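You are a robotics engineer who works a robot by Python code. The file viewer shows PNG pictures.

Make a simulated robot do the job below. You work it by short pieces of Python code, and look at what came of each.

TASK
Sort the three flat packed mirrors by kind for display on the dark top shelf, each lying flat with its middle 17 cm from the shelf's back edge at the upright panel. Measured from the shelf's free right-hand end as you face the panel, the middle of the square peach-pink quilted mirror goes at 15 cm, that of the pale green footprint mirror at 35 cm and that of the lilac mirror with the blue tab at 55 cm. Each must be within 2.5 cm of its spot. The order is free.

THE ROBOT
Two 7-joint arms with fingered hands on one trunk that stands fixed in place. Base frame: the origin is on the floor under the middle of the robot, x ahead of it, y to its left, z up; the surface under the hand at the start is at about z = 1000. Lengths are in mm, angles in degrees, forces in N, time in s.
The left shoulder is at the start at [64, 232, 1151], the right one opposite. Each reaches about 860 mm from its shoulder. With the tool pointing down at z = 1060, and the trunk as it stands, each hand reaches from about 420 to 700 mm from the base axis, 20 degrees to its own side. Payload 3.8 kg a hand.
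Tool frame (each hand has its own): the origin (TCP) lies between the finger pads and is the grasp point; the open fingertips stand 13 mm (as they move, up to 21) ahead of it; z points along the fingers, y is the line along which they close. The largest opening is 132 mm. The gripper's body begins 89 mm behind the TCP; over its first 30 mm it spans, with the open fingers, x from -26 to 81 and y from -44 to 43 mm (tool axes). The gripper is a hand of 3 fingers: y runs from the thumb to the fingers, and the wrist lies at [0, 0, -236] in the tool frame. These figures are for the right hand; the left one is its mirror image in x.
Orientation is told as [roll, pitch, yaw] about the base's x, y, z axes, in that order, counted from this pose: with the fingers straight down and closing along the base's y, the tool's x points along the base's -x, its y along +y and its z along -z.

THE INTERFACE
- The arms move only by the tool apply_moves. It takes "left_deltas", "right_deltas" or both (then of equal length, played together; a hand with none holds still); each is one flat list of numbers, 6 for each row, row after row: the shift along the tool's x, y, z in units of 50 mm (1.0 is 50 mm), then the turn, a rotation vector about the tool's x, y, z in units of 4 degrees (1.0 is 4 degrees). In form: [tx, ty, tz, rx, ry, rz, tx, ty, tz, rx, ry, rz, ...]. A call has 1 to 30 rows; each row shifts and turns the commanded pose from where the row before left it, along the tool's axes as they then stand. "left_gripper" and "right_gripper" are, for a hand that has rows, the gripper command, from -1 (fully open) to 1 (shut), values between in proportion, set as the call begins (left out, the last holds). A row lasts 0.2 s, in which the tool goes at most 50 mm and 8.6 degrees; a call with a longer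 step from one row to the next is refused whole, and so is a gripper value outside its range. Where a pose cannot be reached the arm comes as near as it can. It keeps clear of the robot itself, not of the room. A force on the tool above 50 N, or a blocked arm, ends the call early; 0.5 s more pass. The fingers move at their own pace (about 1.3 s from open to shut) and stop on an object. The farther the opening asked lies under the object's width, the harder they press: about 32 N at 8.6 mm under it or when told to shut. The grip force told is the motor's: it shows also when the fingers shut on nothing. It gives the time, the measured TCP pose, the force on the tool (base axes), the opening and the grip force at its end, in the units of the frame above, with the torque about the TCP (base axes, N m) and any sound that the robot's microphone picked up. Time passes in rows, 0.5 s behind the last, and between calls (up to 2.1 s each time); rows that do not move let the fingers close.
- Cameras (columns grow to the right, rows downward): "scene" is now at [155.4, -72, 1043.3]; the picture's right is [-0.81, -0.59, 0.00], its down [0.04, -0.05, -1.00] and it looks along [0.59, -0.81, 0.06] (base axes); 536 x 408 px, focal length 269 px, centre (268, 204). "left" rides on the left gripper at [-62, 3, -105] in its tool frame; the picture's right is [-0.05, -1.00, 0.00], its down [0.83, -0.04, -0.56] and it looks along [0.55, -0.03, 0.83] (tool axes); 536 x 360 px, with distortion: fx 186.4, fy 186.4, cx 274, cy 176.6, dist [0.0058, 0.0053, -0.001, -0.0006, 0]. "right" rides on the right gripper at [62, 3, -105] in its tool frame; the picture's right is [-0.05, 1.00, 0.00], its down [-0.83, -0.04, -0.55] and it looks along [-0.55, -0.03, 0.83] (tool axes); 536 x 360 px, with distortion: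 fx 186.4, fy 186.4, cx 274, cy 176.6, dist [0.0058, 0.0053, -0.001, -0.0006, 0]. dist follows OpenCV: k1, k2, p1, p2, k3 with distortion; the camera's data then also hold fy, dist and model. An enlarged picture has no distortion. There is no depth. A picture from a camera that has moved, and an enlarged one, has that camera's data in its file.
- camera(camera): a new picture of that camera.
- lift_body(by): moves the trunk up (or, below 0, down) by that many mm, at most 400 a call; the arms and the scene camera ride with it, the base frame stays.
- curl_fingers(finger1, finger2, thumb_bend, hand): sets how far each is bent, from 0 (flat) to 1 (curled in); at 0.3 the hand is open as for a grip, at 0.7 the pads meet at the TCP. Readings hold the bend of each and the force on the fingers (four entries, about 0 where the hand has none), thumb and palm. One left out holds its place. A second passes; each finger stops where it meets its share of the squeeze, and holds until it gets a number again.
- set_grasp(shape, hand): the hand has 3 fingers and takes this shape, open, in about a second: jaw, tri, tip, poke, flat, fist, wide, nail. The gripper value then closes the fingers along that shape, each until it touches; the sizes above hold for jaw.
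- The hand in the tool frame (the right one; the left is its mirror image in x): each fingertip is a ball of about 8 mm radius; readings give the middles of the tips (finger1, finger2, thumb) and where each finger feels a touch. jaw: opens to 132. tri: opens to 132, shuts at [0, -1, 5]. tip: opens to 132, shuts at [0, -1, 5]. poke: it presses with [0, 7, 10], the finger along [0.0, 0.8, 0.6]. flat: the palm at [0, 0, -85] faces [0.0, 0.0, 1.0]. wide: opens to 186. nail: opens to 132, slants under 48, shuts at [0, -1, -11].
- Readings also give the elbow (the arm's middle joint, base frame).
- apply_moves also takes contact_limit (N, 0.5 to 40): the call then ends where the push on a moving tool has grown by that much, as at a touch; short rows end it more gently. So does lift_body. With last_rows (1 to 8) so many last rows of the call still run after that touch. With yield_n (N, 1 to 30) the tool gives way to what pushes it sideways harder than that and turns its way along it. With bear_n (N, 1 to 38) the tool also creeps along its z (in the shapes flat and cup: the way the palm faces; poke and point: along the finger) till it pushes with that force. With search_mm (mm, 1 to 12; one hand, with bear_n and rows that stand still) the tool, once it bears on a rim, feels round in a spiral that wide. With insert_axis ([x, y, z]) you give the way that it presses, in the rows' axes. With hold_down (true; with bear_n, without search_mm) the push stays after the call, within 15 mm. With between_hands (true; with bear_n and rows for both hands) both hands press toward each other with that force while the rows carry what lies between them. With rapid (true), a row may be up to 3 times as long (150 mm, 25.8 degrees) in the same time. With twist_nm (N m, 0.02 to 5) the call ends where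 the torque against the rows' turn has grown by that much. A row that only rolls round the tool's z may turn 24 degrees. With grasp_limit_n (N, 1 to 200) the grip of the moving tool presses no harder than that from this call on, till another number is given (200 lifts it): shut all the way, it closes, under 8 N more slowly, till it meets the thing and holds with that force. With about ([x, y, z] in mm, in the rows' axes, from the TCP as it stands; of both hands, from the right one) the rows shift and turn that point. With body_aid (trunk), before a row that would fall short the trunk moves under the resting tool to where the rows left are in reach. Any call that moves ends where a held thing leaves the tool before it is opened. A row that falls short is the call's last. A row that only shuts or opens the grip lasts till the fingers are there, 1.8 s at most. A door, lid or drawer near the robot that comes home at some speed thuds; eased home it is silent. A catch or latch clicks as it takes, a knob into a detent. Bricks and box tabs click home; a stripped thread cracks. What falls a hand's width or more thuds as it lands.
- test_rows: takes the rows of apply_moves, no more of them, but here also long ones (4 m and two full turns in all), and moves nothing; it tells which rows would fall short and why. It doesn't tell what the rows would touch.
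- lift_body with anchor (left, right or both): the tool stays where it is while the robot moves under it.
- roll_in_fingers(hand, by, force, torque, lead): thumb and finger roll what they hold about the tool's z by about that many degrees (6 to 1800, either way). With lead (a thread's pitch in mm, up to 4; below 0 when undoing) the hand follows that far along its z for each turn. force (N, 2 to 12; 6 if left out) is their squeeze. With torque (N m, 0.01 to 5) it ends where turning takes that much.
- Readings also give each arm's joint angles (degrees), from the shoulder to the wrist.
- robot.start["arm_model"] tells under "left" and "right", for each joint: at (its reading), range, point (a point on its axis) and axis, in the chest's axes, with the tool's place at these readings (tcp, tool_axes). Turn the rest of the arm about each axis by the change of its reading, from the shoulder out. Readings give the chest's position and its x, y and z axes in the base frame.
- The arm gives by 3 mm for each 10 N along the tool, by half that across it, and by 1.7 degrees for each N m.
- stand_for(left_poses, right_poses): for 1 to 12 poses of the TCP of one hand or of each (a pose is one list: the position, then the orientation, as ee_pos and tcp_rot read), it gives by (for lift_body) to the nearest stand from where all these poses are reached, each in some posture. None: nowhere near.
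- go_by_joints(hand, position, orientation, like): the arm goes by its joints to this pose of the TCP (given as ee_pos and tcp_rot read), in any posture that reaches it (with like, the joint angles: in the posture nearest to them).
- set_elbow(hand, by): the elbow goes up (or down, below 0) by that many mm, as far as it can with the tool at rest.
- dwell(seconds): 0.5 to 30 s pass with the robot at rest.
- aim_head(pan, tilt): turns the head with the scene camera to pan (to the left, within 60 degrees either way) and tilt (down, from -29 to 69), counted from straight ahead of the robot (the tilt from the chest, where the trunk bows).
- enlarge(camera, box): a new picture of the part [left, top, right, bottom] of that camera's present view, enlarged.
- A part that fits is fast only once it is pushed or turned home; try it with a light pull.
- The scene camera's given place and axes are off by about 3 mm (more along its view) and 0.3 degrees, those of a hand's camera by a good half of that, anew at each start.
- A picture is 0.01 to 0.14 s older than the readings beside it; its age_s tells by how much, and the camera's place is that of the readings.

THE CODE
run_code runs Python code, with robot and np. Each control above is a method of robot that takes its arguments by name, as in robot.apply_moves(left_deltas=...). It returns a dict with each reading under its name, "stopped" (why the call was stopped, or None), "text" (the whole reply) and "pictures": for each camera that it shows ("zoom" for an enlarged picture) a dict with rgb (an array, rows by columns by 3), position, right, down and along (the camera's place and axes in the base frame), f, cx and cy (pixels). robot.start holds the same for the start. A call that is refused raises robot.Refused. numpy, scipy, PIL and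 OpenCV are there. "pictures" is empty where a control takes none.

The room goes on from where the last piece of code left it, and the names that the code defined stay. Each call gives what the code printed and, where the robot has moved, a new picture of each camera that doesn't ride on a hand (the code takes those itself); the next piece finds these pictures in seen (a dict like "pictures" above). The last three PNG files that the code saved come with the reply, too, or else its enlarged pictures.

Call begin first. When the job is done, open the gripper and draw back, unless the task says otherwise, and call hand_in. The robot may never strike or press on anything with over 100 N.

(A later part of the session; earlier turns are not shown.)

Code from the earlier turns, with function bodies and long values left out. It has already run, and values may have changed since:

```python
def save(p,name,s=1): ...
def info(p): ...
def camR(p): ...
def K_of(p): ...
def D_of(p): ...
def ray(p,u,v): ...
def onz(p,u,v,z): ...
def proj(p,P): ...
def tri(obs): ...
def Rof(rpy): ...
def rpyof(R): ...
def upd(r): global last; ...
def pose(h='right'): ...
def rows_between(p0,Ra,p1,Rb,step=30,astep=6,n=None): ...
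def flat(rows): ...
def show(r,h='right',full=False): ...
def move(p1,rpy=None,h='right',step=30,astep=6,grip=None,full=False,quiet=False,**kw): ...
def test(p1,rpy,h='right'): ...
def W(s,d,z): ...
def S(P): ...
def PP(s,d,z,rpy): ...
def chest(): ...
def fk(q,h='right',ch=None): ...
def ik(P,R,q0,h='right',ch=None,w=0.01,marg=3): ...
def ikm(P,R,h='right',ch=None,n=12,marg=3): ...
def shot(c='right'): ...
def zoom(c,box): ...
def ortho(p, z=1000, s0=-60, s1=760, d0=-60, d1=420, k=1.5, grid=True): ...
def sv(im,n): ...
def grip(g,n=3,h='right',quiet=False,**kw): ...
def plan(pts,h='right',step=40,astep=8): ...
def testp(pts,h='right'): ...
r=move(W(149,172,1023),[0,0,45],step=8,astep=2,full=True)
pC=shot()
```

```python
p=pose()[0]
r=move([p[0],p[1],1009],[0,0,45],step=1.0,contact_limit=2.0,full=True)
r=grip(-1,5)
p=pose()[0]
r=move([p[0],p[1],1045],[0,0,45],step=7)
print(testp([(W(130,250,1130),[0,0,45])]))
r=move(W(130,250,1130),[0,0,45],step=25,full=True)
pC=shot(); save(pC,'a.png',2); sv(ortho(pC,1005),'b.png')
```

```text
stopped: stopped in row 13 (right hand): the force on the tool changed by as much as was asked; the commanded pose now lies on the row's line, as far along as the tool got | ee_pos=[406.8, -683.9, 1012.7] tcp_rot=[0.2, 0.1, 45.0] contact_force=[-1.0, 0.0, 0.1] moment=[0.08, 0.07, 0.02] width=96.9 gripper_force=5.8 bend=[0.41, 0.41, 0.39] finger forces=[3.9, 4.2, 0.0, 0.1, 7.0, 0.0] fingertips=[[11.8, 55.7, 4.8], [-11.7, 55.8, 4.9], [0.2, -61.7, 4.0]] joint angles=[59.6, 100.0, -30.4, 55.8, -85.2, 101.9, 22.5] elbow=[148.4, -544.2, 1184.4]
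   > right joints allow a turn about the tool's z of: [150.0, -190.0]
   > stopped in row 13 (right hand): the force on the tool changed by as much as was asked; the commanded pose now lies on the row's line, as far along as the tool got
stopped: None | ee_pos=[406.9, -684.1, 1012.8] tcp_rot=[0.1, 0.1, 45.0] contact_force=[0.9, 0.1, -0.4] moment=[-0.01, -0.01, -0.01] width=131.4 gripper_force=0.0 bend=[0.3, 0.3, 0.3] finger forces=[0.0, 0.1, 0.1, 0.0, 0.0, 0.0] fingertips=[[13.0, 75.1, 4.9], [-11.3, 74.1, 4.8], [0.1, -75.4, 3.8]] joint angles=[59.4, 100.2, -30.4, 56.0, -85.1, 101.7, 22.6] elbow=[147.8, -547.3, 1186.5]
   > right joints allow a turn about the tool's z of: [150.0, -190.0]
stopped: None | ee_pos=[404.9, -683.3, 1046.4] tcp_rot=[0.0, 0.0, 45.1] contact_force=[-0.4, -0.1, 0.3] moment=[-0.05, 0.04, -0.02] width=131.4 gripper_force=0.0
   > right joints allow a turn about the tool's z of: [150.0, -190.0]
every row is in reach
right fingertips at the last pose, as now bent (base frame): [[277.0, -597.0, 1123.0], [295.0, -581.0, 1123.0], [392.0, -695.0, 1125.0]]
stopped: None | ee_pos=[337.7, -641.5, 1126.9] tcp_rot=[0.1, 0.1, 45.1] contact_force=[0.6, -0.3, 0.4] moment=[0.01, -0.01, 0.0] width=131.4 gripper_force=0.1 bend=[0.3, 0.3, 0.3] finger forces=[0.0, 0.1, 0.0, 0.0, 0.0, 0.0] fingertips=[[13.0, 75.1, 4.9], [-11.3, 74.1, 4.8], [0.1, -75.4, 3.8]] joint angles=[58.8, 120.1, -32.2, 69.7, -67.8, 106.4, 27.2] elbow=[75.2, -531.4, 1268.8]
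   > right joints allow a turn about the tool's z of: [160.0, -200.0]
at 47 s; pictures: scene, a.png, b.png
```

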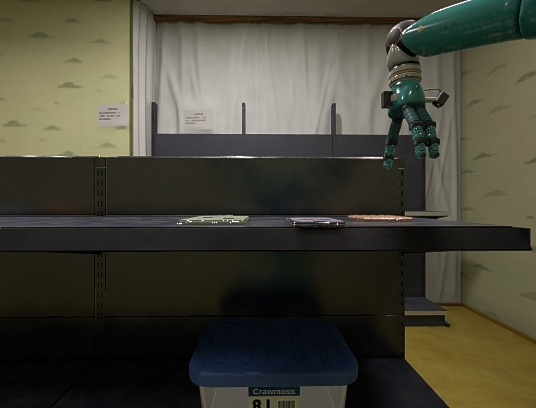

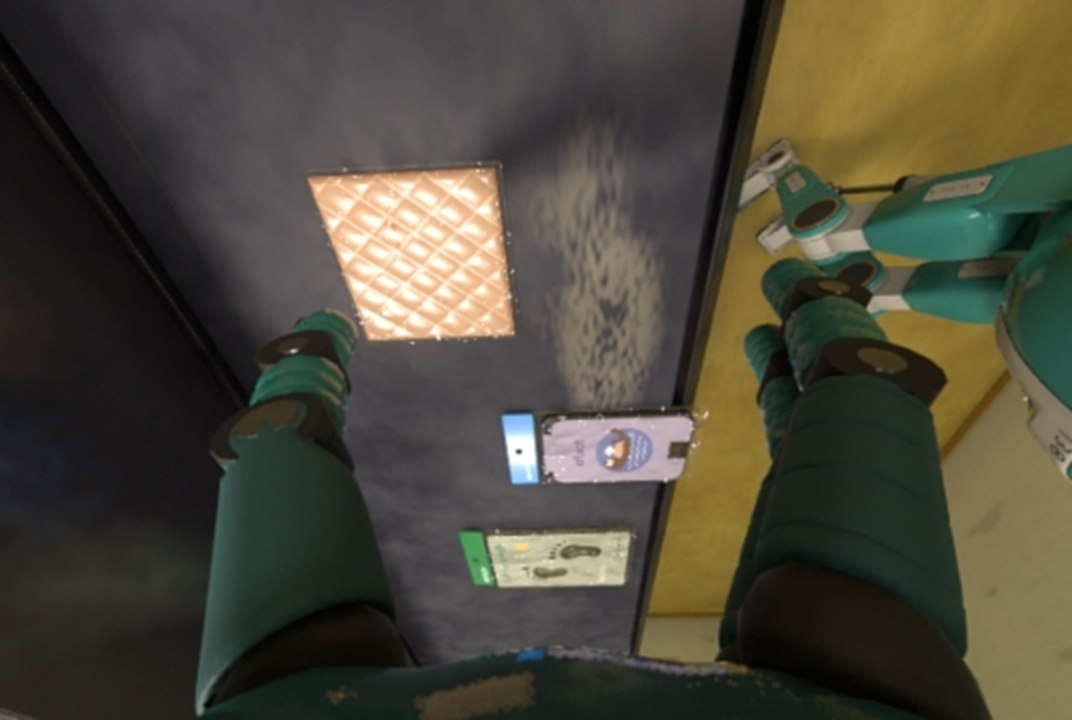

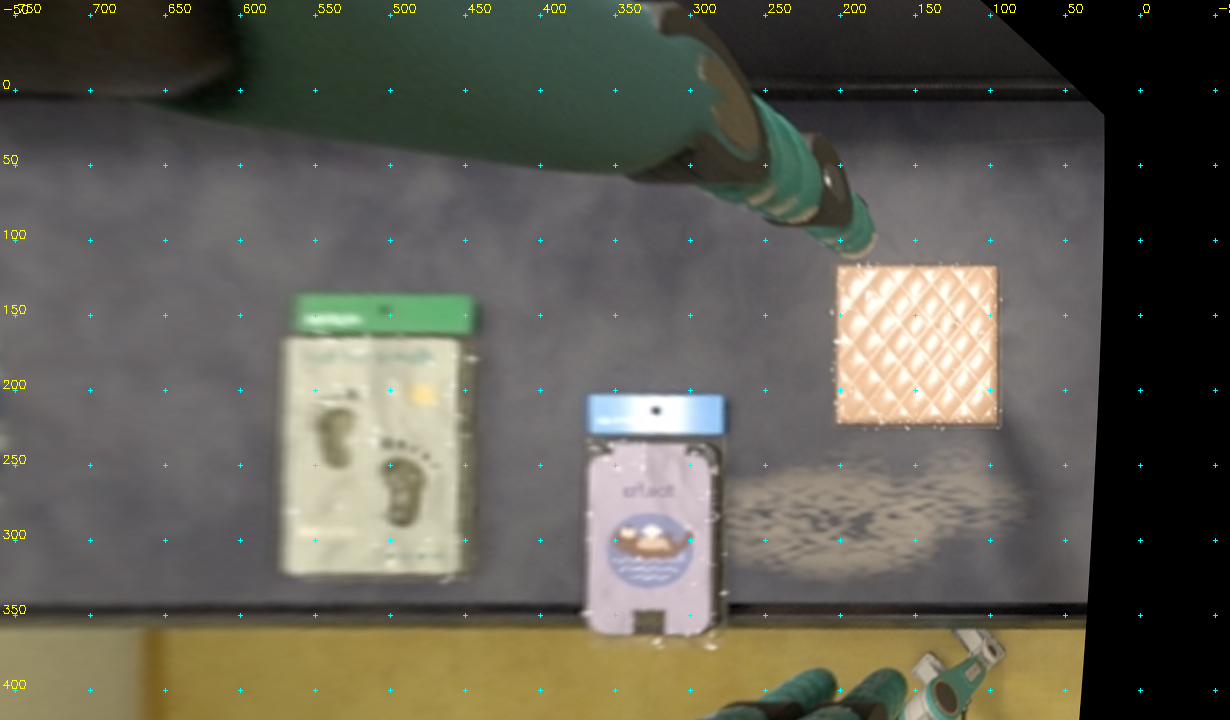

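```python
print(testp([(W(323,297,1080),[0,0,-45]),(W(323,297,1011),[0,0,-45]),(W(323,290,1023),[0,0,-45])]))
r=move(W(323,297,1080),[0,0,-45],step=25,astep=7,full=True)
pC=shot(); save(pC,'a.png',2); sv(ortho(pC,1008,s0=160,s1=480,d0=150,d1=400,k=3.2),'b.png')
```

```text
every row is in reach
right fingertips at the last pose, as now bent (base frame): [[492.0, -416.0, 1020.0], [509.0, -434.0, 1020.0], [394.0, -531.0, 1021.0]]
stopped: None | ee_pos=[442.7, -471.0, 1081.2] tcp_rot=[0.2, -0.1, -45.5] contact_force=[0.5, 0.5, 0.3] moment=[0.01, 0.01, -0.02] width=131.4 gripper_force=0.1 bend=[0.3, 0.3, 0.3] finger forces=[0.0, 0.0, 0.0, 0.0, 0.1, 0.0] fingertips=[[13.0, 75.1, 4.9], [-11.3, 74.1, 4.8], [0.1, -75.4, 3.8]] joint angles=[78.3, 96.4, -33.3, 90.1, -79.0, 111.8, 154.9] elbow=[173.9, -533.6, 1200.6]
   > right joints allow a turn about the tool's z of: [10.0, -320.0]
at 50 s; pictures: scene, a.png, b.png
```

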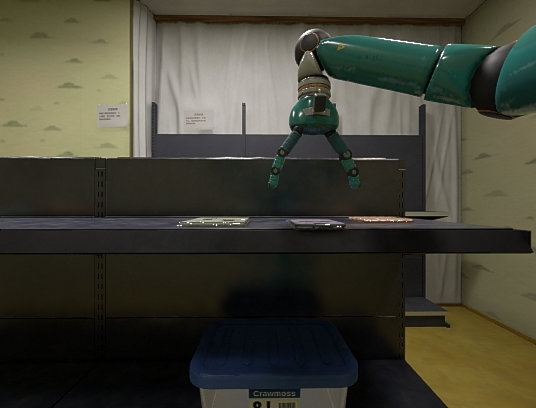

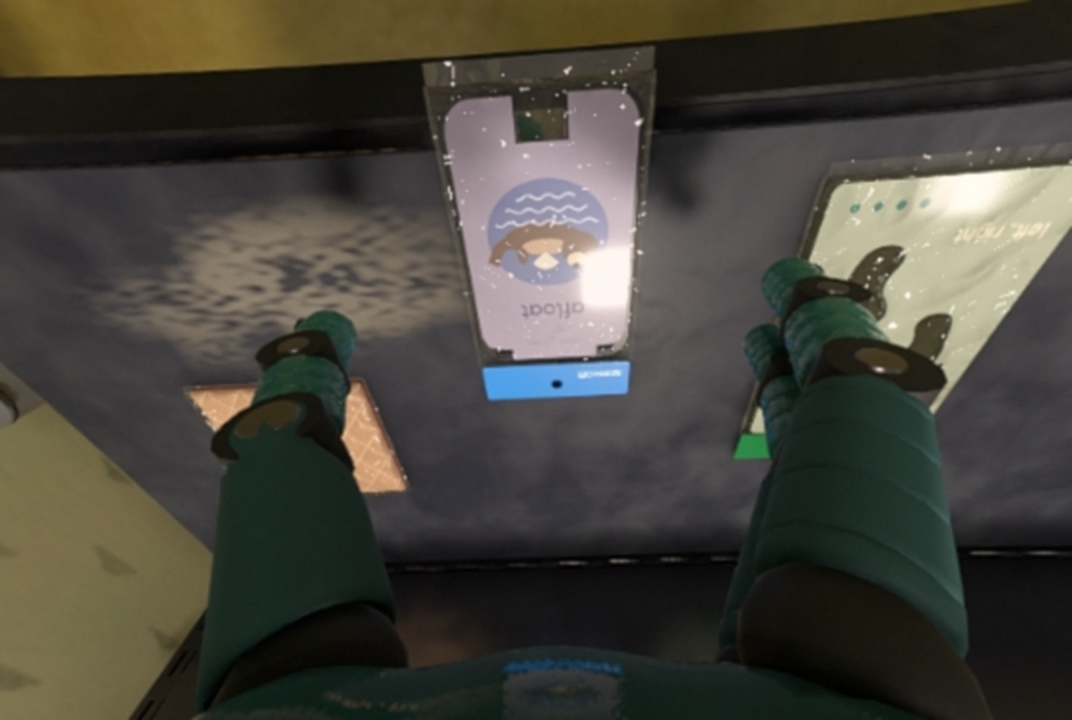

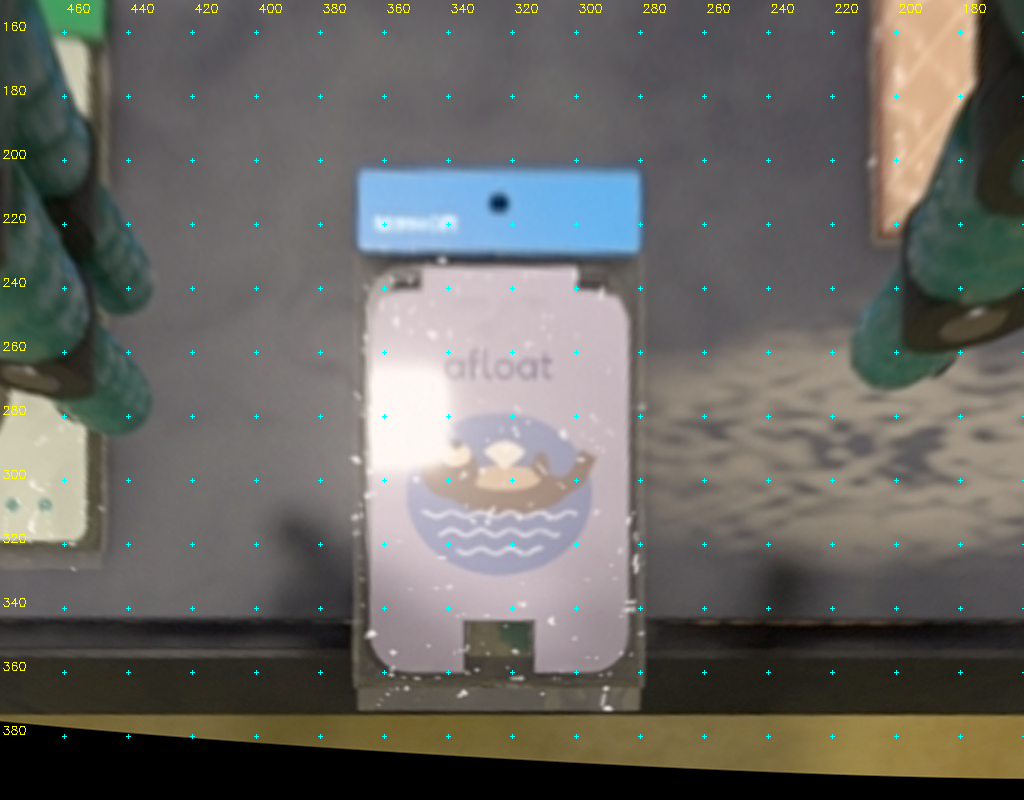

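```python
def descend(s,d,rpy,g=None,zs=(1050,1024)):
    for z in zs: r=move(W(s,d,z),rpy,step=12,quiet=True,grip=g)
    print(S(pose()[0]))
    r=move(W(s,d,1005),rpy,step=1.0,contact_limit=1.5,full=True)
    print(S(pose()[0])); return r
def scz(P,w=70,h=40):
    p=shot('scene'); u,v=proj(p,P)[0]; u=np.clip(u,w,536-w); return zoom('scene',[u-w,v-h-10,u+w,v+h-10])
r=descend(325,295,[0,0,-45],g=-0.85)
pC=shot(); save(pC,'a.png',2); save(scz(pose()[0]),'b.png',2)
```

```text
[ 324.42059121  295.57063454 1023.5       ]
stopped: stopped in row 14 (right hand): the force on the tool changed by as much as was asked; the commanded pose now lies on the row's line, as far along as the tool got | ee_pos=[443.8, -471.9, 1011.4] tcp_rot=[0.2, 0.3, -44.9] contact_force=[-1.0, 0.3, 0.9] moment=[-0.06, 0.04, 0.0] width=121.6 gripper_force=0.1 bend=[0.33, 0.33, 0.33] finger forces=[0.1, 0.0, 0.0, 0.0, 1.2, 0.0] fingertips=[[11.9, 68.2, 4.6], [-12.3, 69.2, 5.2], [-0.6, -70.6, 3.5]] joint angles=[68.0, 98.4, -35.3, 94.8, -78.4, 99.8, 154.2] elbow=[159.0, -542.5, 1194.1]
   > right joints allow a turn about the tool's z of: [10.0, -320.0]
   > stopped in row 14 (right hand): the force on the tool changed by as much as was asked; the commanded pose now lies on the row's line, as far along as the tool got
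[ 324.91556596  294.65139572 1011.4       ]
at 55 s; pictures: scene, a.png, b.png
```

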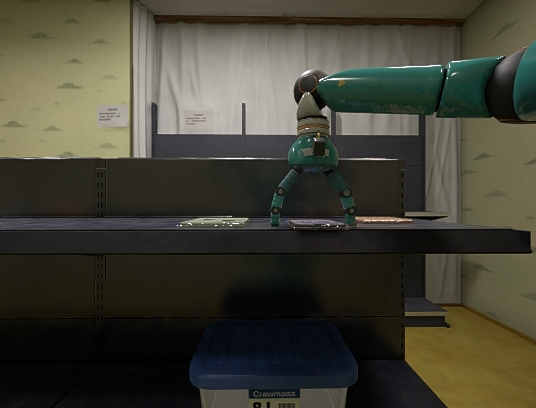

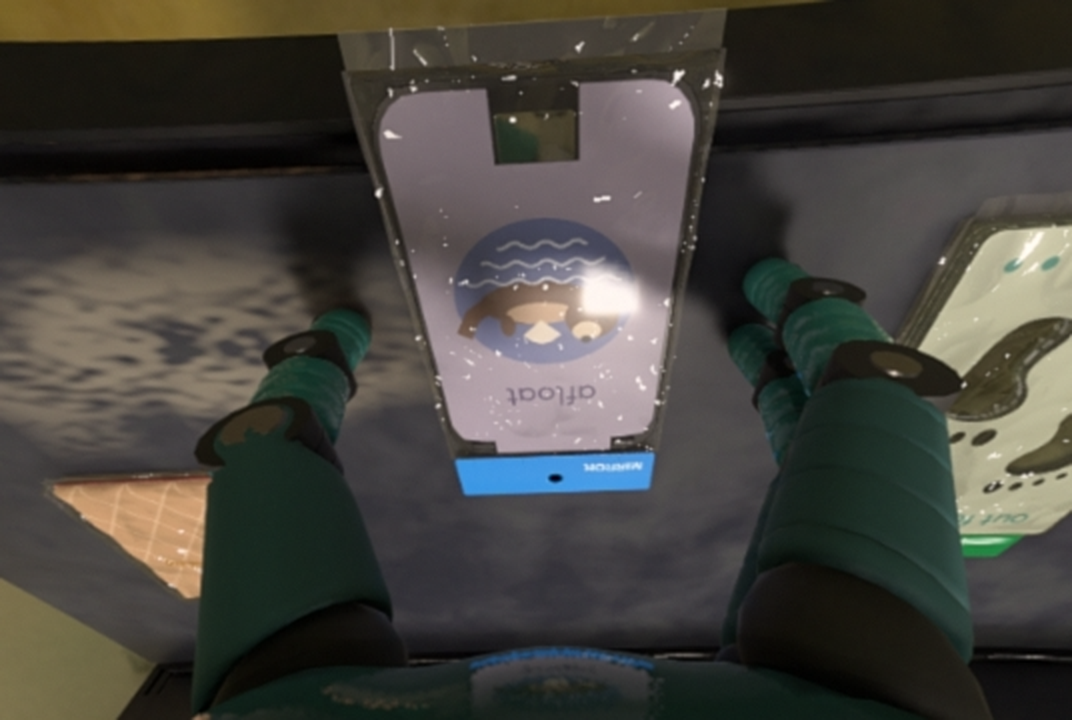

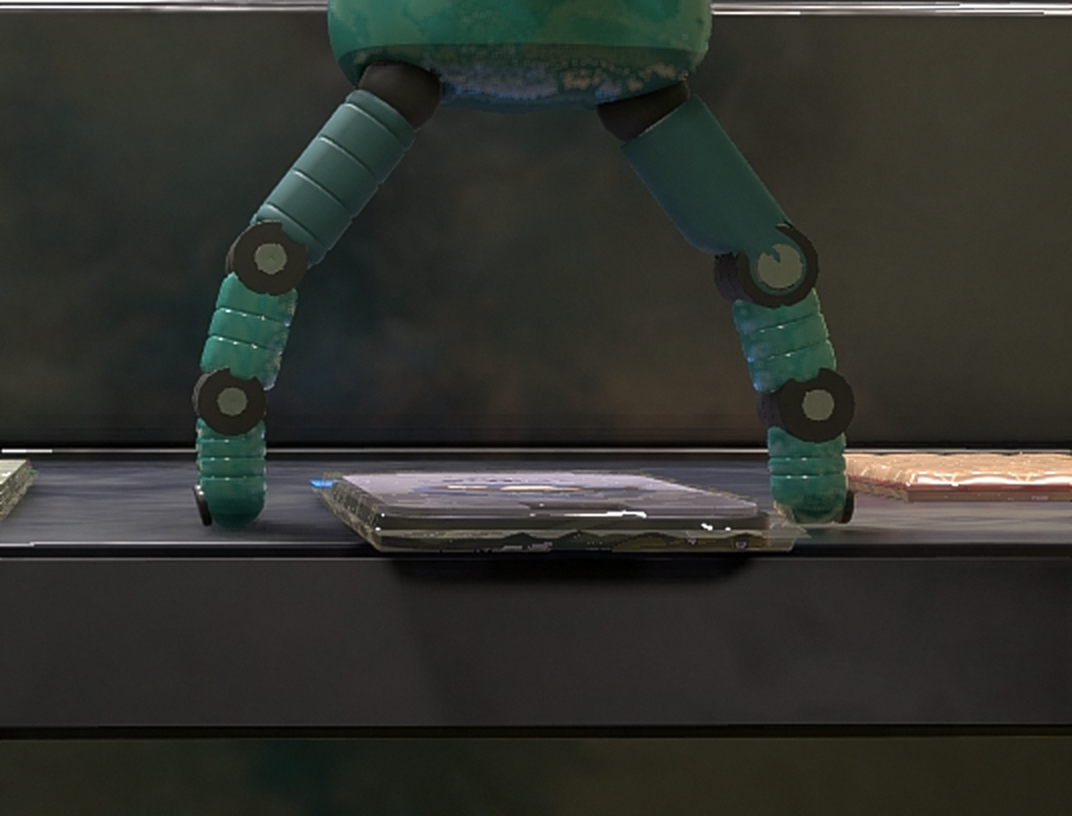

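```python
r=grip(1,6,grasp_limit_n=6)
pC=shot(); save(pC,'a.png',2); save(scz(pose()[0]),'b.png',2)
```

```text
stopped: None | ee_pos=[445.2, -471.5, 1012.4] tcp_rot=[0.2, 0.2, -44.8] contact_force=[-0.1, -1.1, 2.1] moment=[0.14, -0.12, 0.03] width=82.1 gripper_force=0.0 bend=[0.47, 0.45, 0.44] finger forces=[2.6, 1.9, 0.1, 0.1, 1.5, 0.0] fingertips=[[12.4, 46.3, 5.1], [-12.8, 48.9, 4.9], [0.3, -54.2, 4.1]] joint angles=[68.1, 98.4, -35.2, 94.7, -78.4, 99.8, 154.0] elbow=[159.0, -542.5, 1194.1]
   > right joints allow a turn about the tool's z of: [10.0, -320.0]
at 57 s; pictures: scene, a.png, b.png
```

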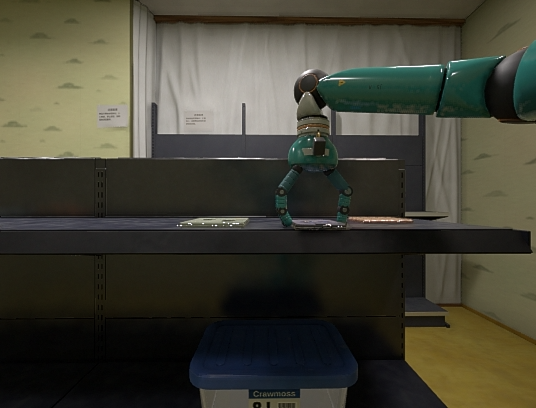

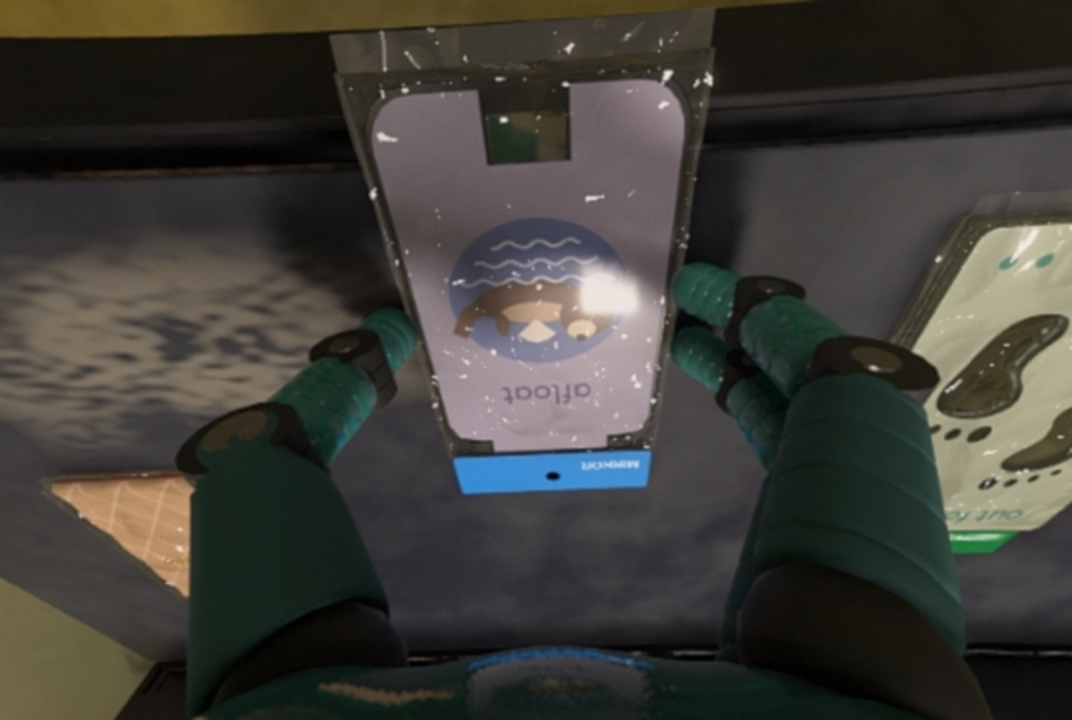

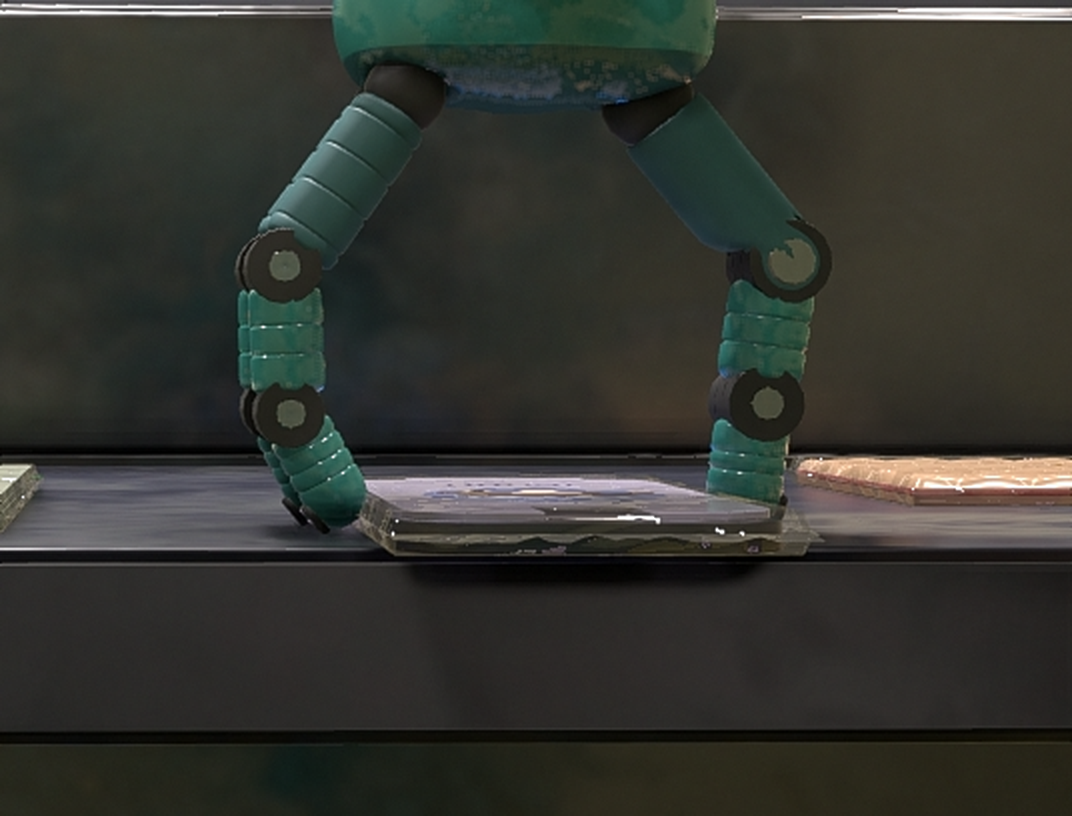

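```python
r=upd(robot.dwell(seconds=1.5)); show(r,full=True)
pC=shot(); save(pC,'a.png',2); save(scz(pose()[0]),'b.png',2)
```

```text
stopped: None | ee_pos=[445.4, -471.5, 1012.7] tcp_rot=[0.4, 0.2, -44.8] contact_force=[-0.1, 0.4, 2.2] moment=[0.11, -0.14, 0.01] width=78.2 gripper_force=6.2 bend=[0.47, 0.47, 0.45] finger forces=[4.1, 5.3, 0.0, 0.0, 6.2, 0.0] fingertips=[[12.4, 46.3, 5.1], [-12.7, 46.0, 5.4], [-0.3, -53.5, 4.8]] joint angles=[68.1, 98.4, -35.2, 94.7, -78.4, 99.7, 154.0] elbow=[160.0, -539.3, 1194.4]
at 59 s; pictures: scene, a.png, b.png
```

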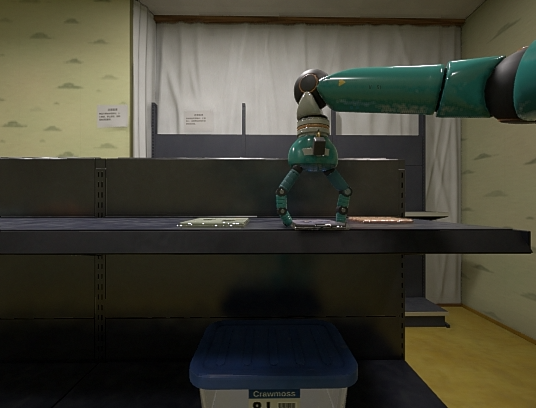

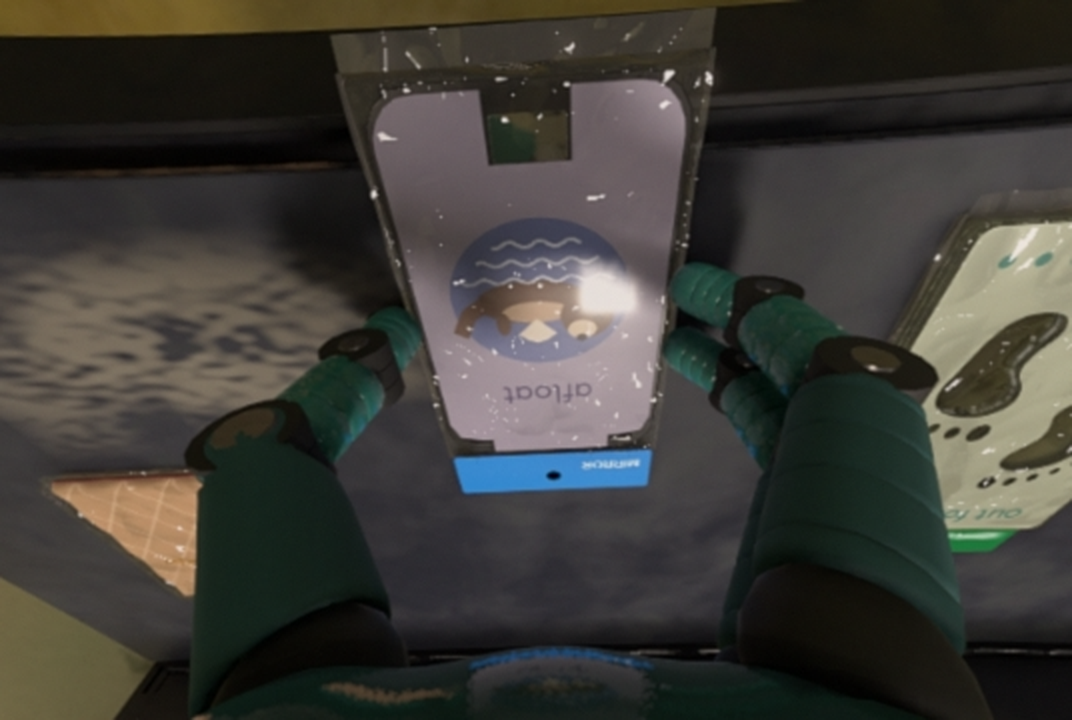

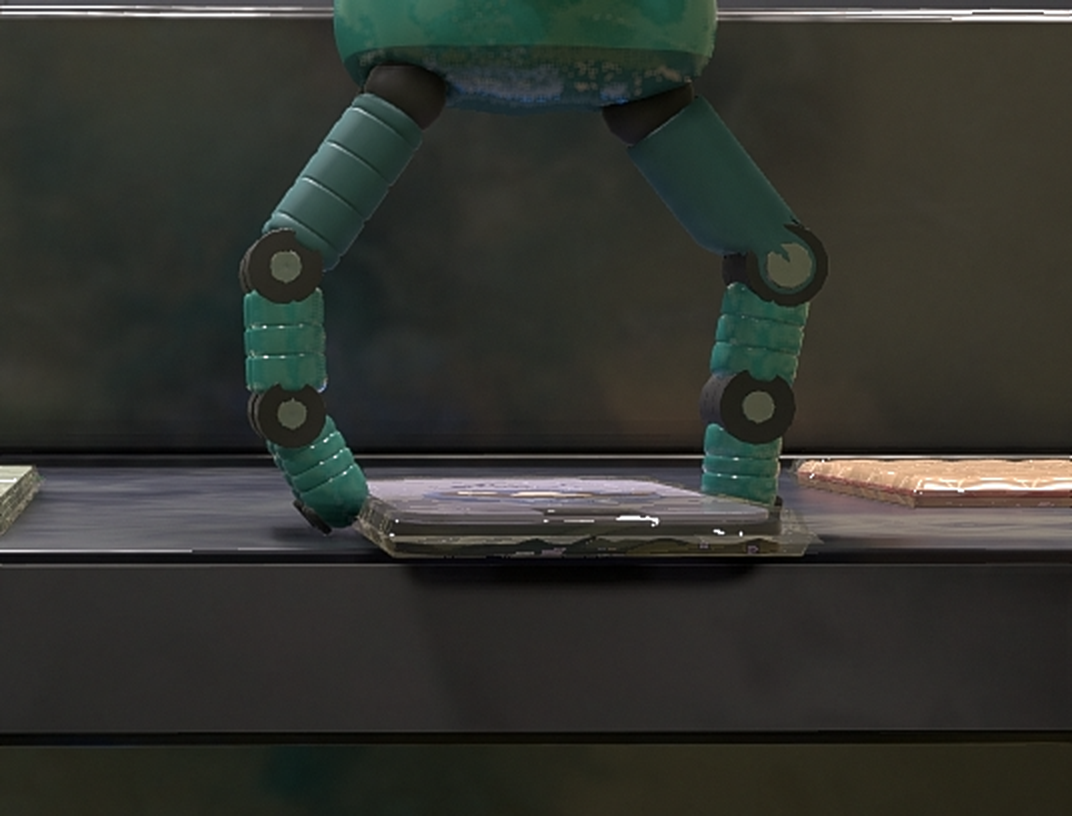

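```python
r=move(pose()[0]+[0,0,10],None,step=2,full=True)
r=upd(robot.dwell(seconds=1)); show(r)
pC=shot(); save(pC,'a.png',2); save(scz(pose()[0]),'b.png',2)
print(testp([(W(290,280,1022),[0,0,-45]),(W(270,290,1022),[0,0,0]),(W(230,297,1022),[0,0,45]),(W(170,297,1022),[0,0,45])]))
```

```text
stopped: None | ee_pos=[443.8, -471.5, 1020.8] tcp_rot=[0.0, 0.3, -44.8] contact_force=[-0.4, 0.3, -0.8] moment=[-0.01, -0.01, -0.03] width=77.7 gripper_force=6.1 bend=[0.47, 0.47, 0.45] finger forces=[3.7, 3.1, 0.0, 0.0, 7.0, 0.0] fingertips=[[12.4, 46.3, 5.1], [-12.7, 46.0, 5.4], [-0.3, -53.5, 4.8]] joint angles=[69.3, 98.2, -34.8, 94.2, -78.5, 101.7, 154.2] elbow=[160.2, -539.0, 1189.7]
   > right joints allow a turn about the tool's z of: [10.0, -320.0]
stopped: None | ee_pos=[443.9, -471.4, 1020.6] tcp_rot=[0.0, 0.3, -44.8] contact_force=[-0.5, 0.3, -0.2] moment=[0.02, 0.0, 0.02] width=77.7 gripper_force=6.3
every row is in reach
right fingertips at the last pose, as now bent (base frame): [[292.0, -555.0, 1018.0], [309.0, -539.0, 1018.0], [370.0, -617.0, 1020.0]]
at 61 s; pictures: scene, a.png, b.png
```

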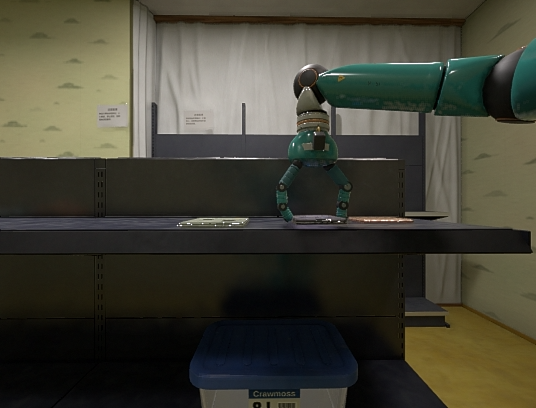

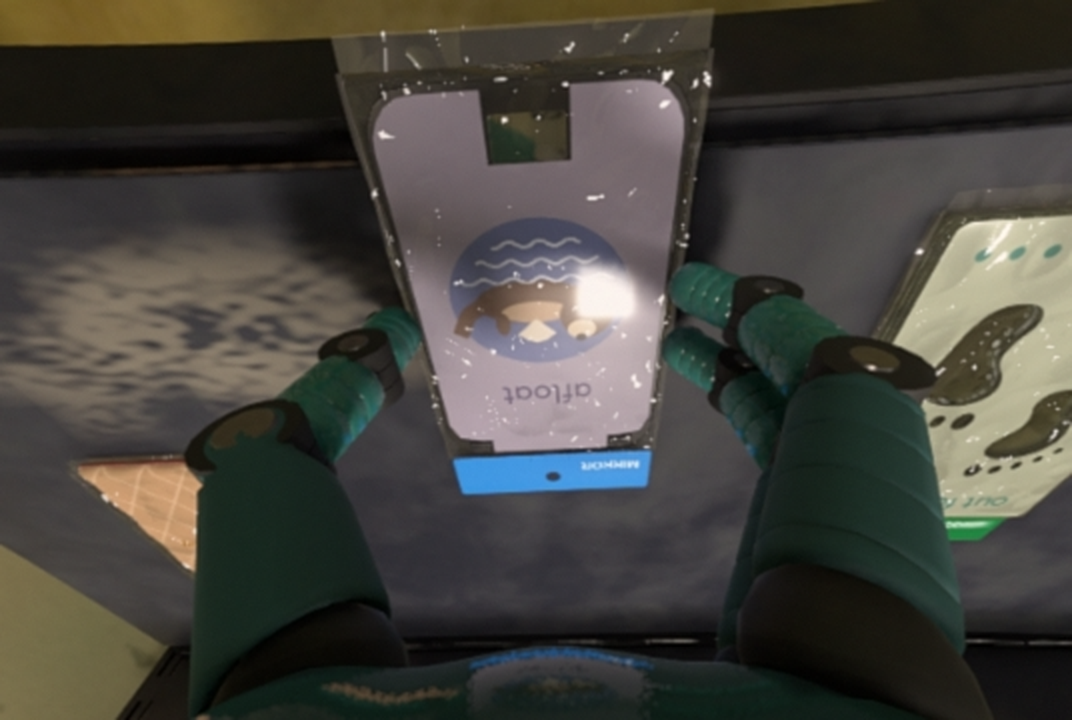

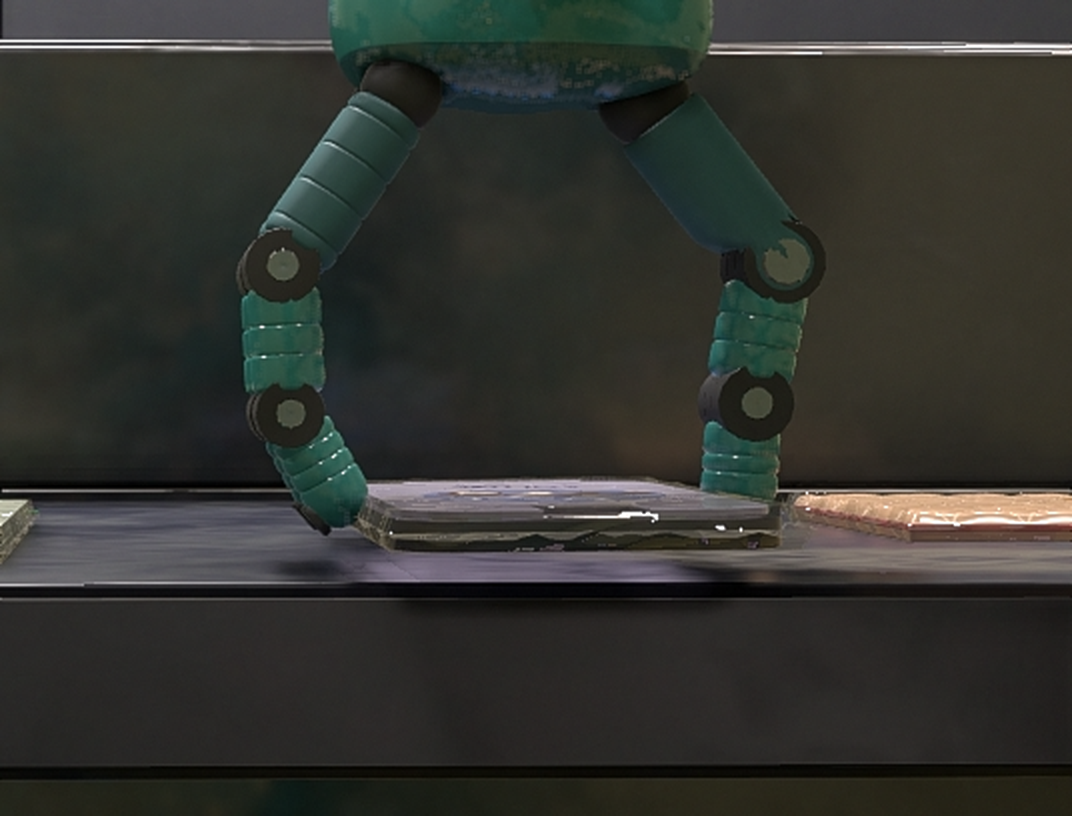

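```python
r=move(W(312,275,1023),[0,0,-45],step=6)
r=move(W(312,275,1023),[0,0,45],astep=4)
print(S(pose()[0]))
r=move(W(300,297,1023),[0,0,45],step=6)
pC=shot(); save(pC,'a.png',2); sv(ortho(pC,1016,s0=160,s1=480,d0=150,d1=400,k=3.2),'b.png'); save(scz(pose()[0]),'c.png',2)
```

```text
stopped: None | ee_pos=[449.6, -494.4, 1023.7] tcp_rot=[0.2, 0.0, -44.9] contact_force=[-0.1, 0.7, -1.0] moment=[0.02, 0.0, 0.0] width=77.7 gripper_force=6.0
   > right joints allow a turn about the tool's z of: [20.0, -320.0]
stopped: None | ee_pos=[448.5, -495.9, 1024.3] tcp_rot=[-0.1, 0.0, 44.6] contact_force=[0.5, 0.4, -0.6] moment=[0.02, -0.01, -0.01] width=77.7 gripper_force=6.1
   > right joints allow a turn about the tool's z of: [110.0, -230.0]
[ 311.26840508  274.3574311  1024.3       ]
stopped: None | ee_pos=[424.4, -487.2, 1024.1] tcp_rot=[-0.3, 0.1, 45.1] contact_force=[-1.0, 0.2, 0.3] moment=[0.01, 0.0, 0.0] width=77.7 gripper_force=5.8
   > right joints allow a turn about the tool's z of: [110.0, -230.0]
at 68 s; pictures: scene, a.png, b.png, c.png
```

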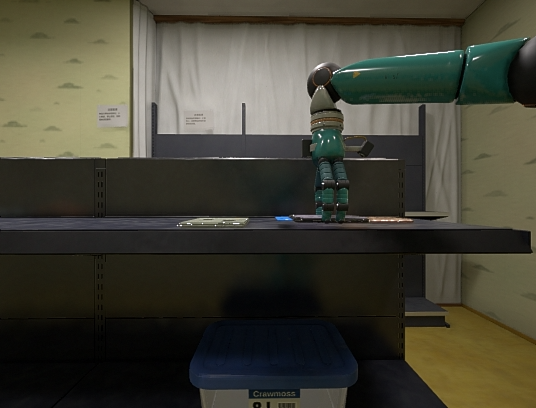

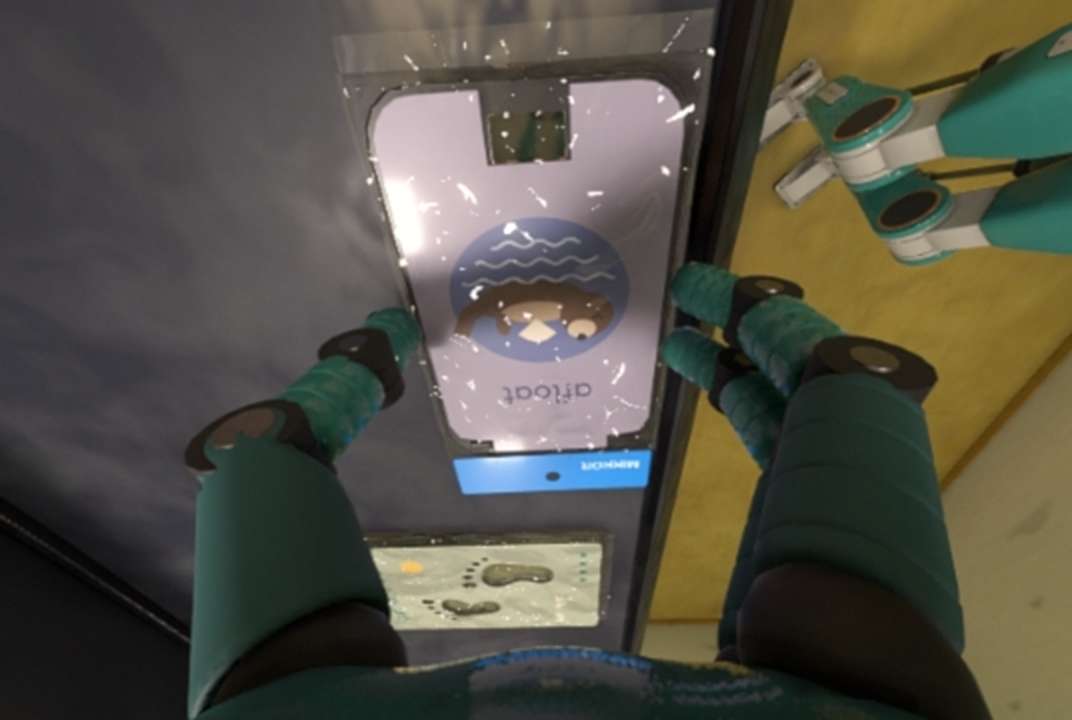

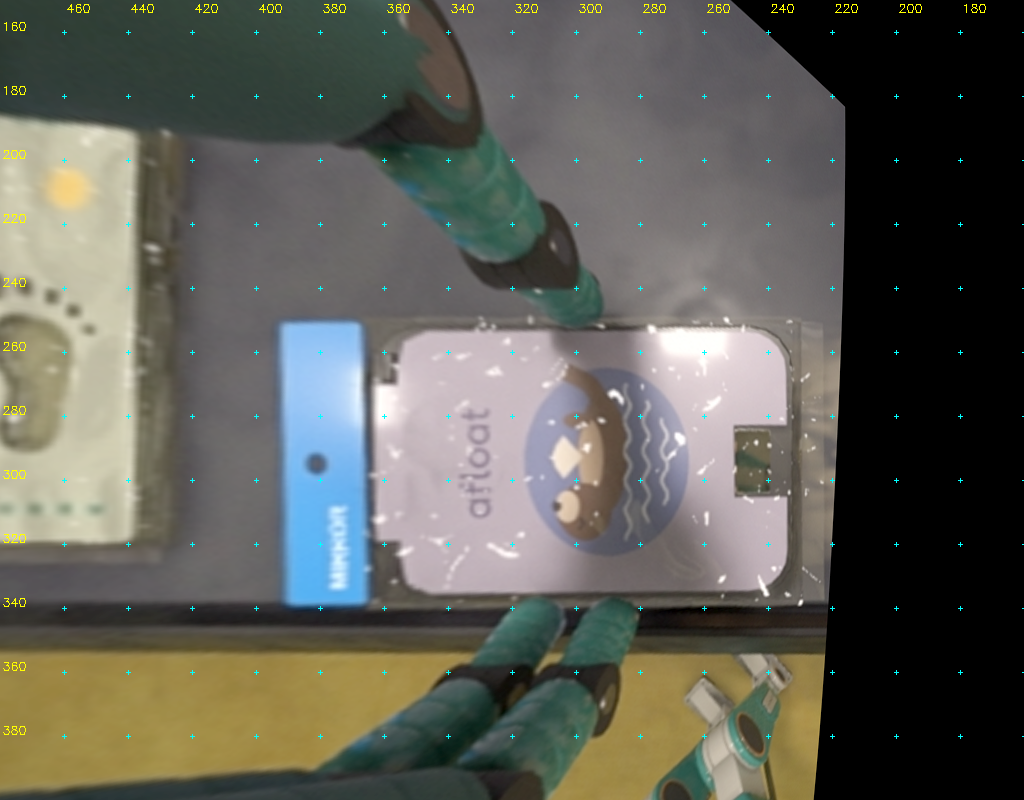

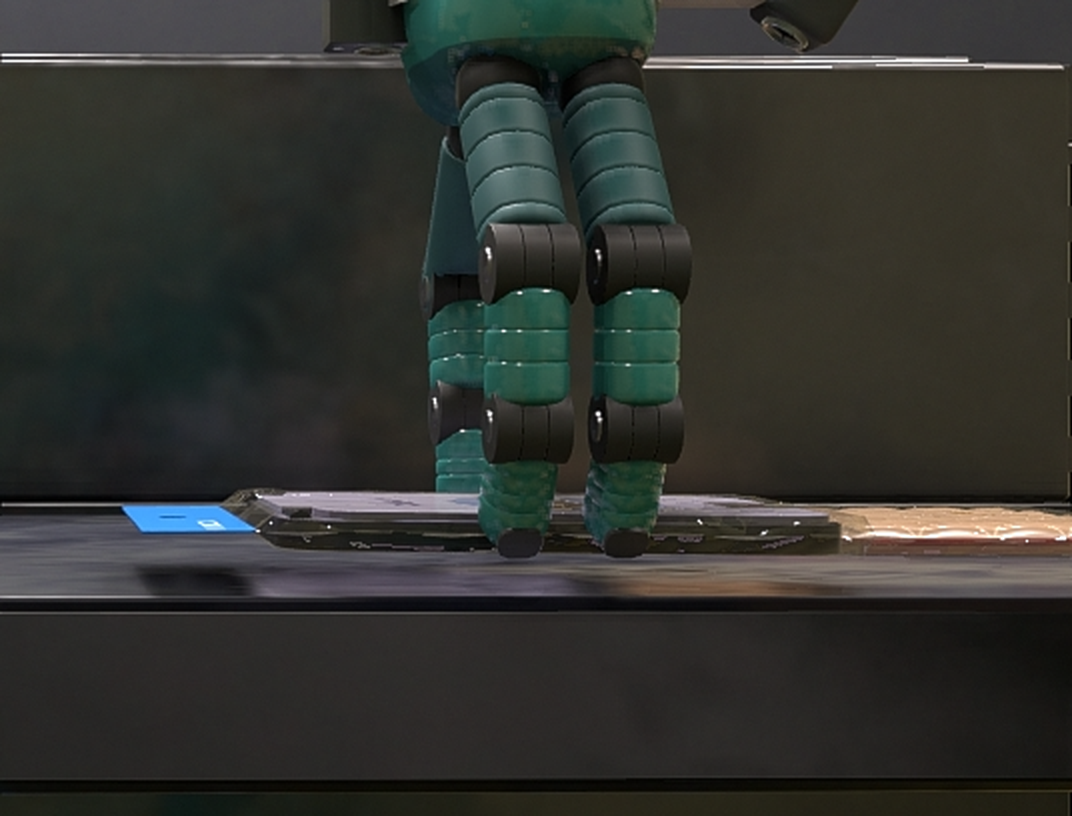

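```python
r=move(W(178,298,1023),[0,0,45],step=9)
p=pose()[0]; print(S(p))
r=move([p[0],p[1],1009],[0,0,45],step=1.0,contact_limit=2.0,full=True)
r=grip(-0.52,5)
p=pose()[0]
r=move([p[0],p[1],1040],[0,0,45],step=6)
r=move(W(190,290,1100),[0,0,45],step=20,full=True)
pC=shot(); save(pC,'a.png',2); sv(ortho(pC,1007),'b.png')
```

```text
stopped: None | ee_pos=[339.0, -573.9, 1021.4] tcp_rot=[0.3, -0.1, 45.1] contact_force=[-0.6, -0.3, -0.8] moment=[-0.01, -0.04, 0.0] width=77.7 gripper_force=6.3
   > right joints allow a turn about the tool's z of: [150.0, -210.0]
[ 178.68588361  296.63129471 1021.4       ]
stopped: stopped in row 12 (right hand): the force on the tool changed by as much as was asked; the commanded pose now lies on the row's line, as far along as the tool got | ee_pos=[337.4, -574.3, 1013.6] tcp_rot=[0.4, 0.0, 45.0] contact_force=[-0.5, 0.3, 0.5] moment=[0.04, 0.04, 0.02] width=77.7 gripper_force=6.1 bend=[0.47, 0.47, 0.45] finger forces=[3.8, 3.1, 0.0, 0.0, 7.0, 0.1] fingertips=[[12.4, 46.3, 5.1], [-12.7, 46.0, 5.4], [-0.3, -53.5, 4.8]] joint angles=[54.7, 128.0, -49.9, 97.4, -57.7, 78.1, 38.0] elbow=[49.7, -515.0, 1297.5]
   > right joints allow a turn about the tool's z of: [150.0, -210.0]
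   > stopped in row 12 (right hand): the force on the tool changed by as much as was asked; the commanded pose now lies on the row's line, as far along as the tool got
stopped: None | ee_pos=[337.5, -574.4, 1013.6] tcp_rot=[0.4, -0.1, 44.9] contact_force=[0.7, 0.0, -0.1] moment=[0.03, -0.02, 0.01] width=98.5 gripper_force=0.1 bend=[0.4, 0.4, 0.4] finger forces=[0.1, 0.0, 0.1, 0.0, 0.0, 0.1] fingertips=[[12.5, 58.4, 5.6], [-11.2, 57.9, 4.7], [0.1, -58.7, 4.2]] joint angles=[54.7, 128.0, -50.0, 97.4, -57.7, 78.0, 38.0] elbow=[49.7, -515.0, 1297.5]
   > right joints allow a turn about the tool's z of: [150.0, -210.0]
stopped: None | ee_pos=[339.2, -573.1, 1040.7] tcp_rot=[-0.5, 0.3, 45.1] contact_force=[0.3, 0.5, 0.1] moment=[0.02, 0.05, -0.02] width=98.5 gripper_force=0.1
   > right joints allow a turn about the tool's z of: [150.0, -210.0]
stopped: None | ee_pos=[351.9, -571.0, 1099.2] tcp_rot=[0.0, 0.2, 45.0] contact_force=[0.2, 0.1, -0.5] moment=[0.04, 0.01, -0.01] width=98.5 gripper_force=0.1 bend=[0.4, 0.4, 0.4] finger forces=[0.0, 0.0, 0.1, 0.0, 0.0, 0.0] fingertips=[[12.5, 58.4, 5.6], [-11.2, 57.9, 4.7], [0.1, -58.7, 4.2]] joint angles=[53.4, 125.8, -33.9, 87.7, -58.9, 94.7, 39.2] elbow=[62.8, -516.1, 1295.1]
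   > right joints allow a turn about the tool's z of: [150.0, -210.0]
at 79 s; pictures: scene, a.png, b.png
```

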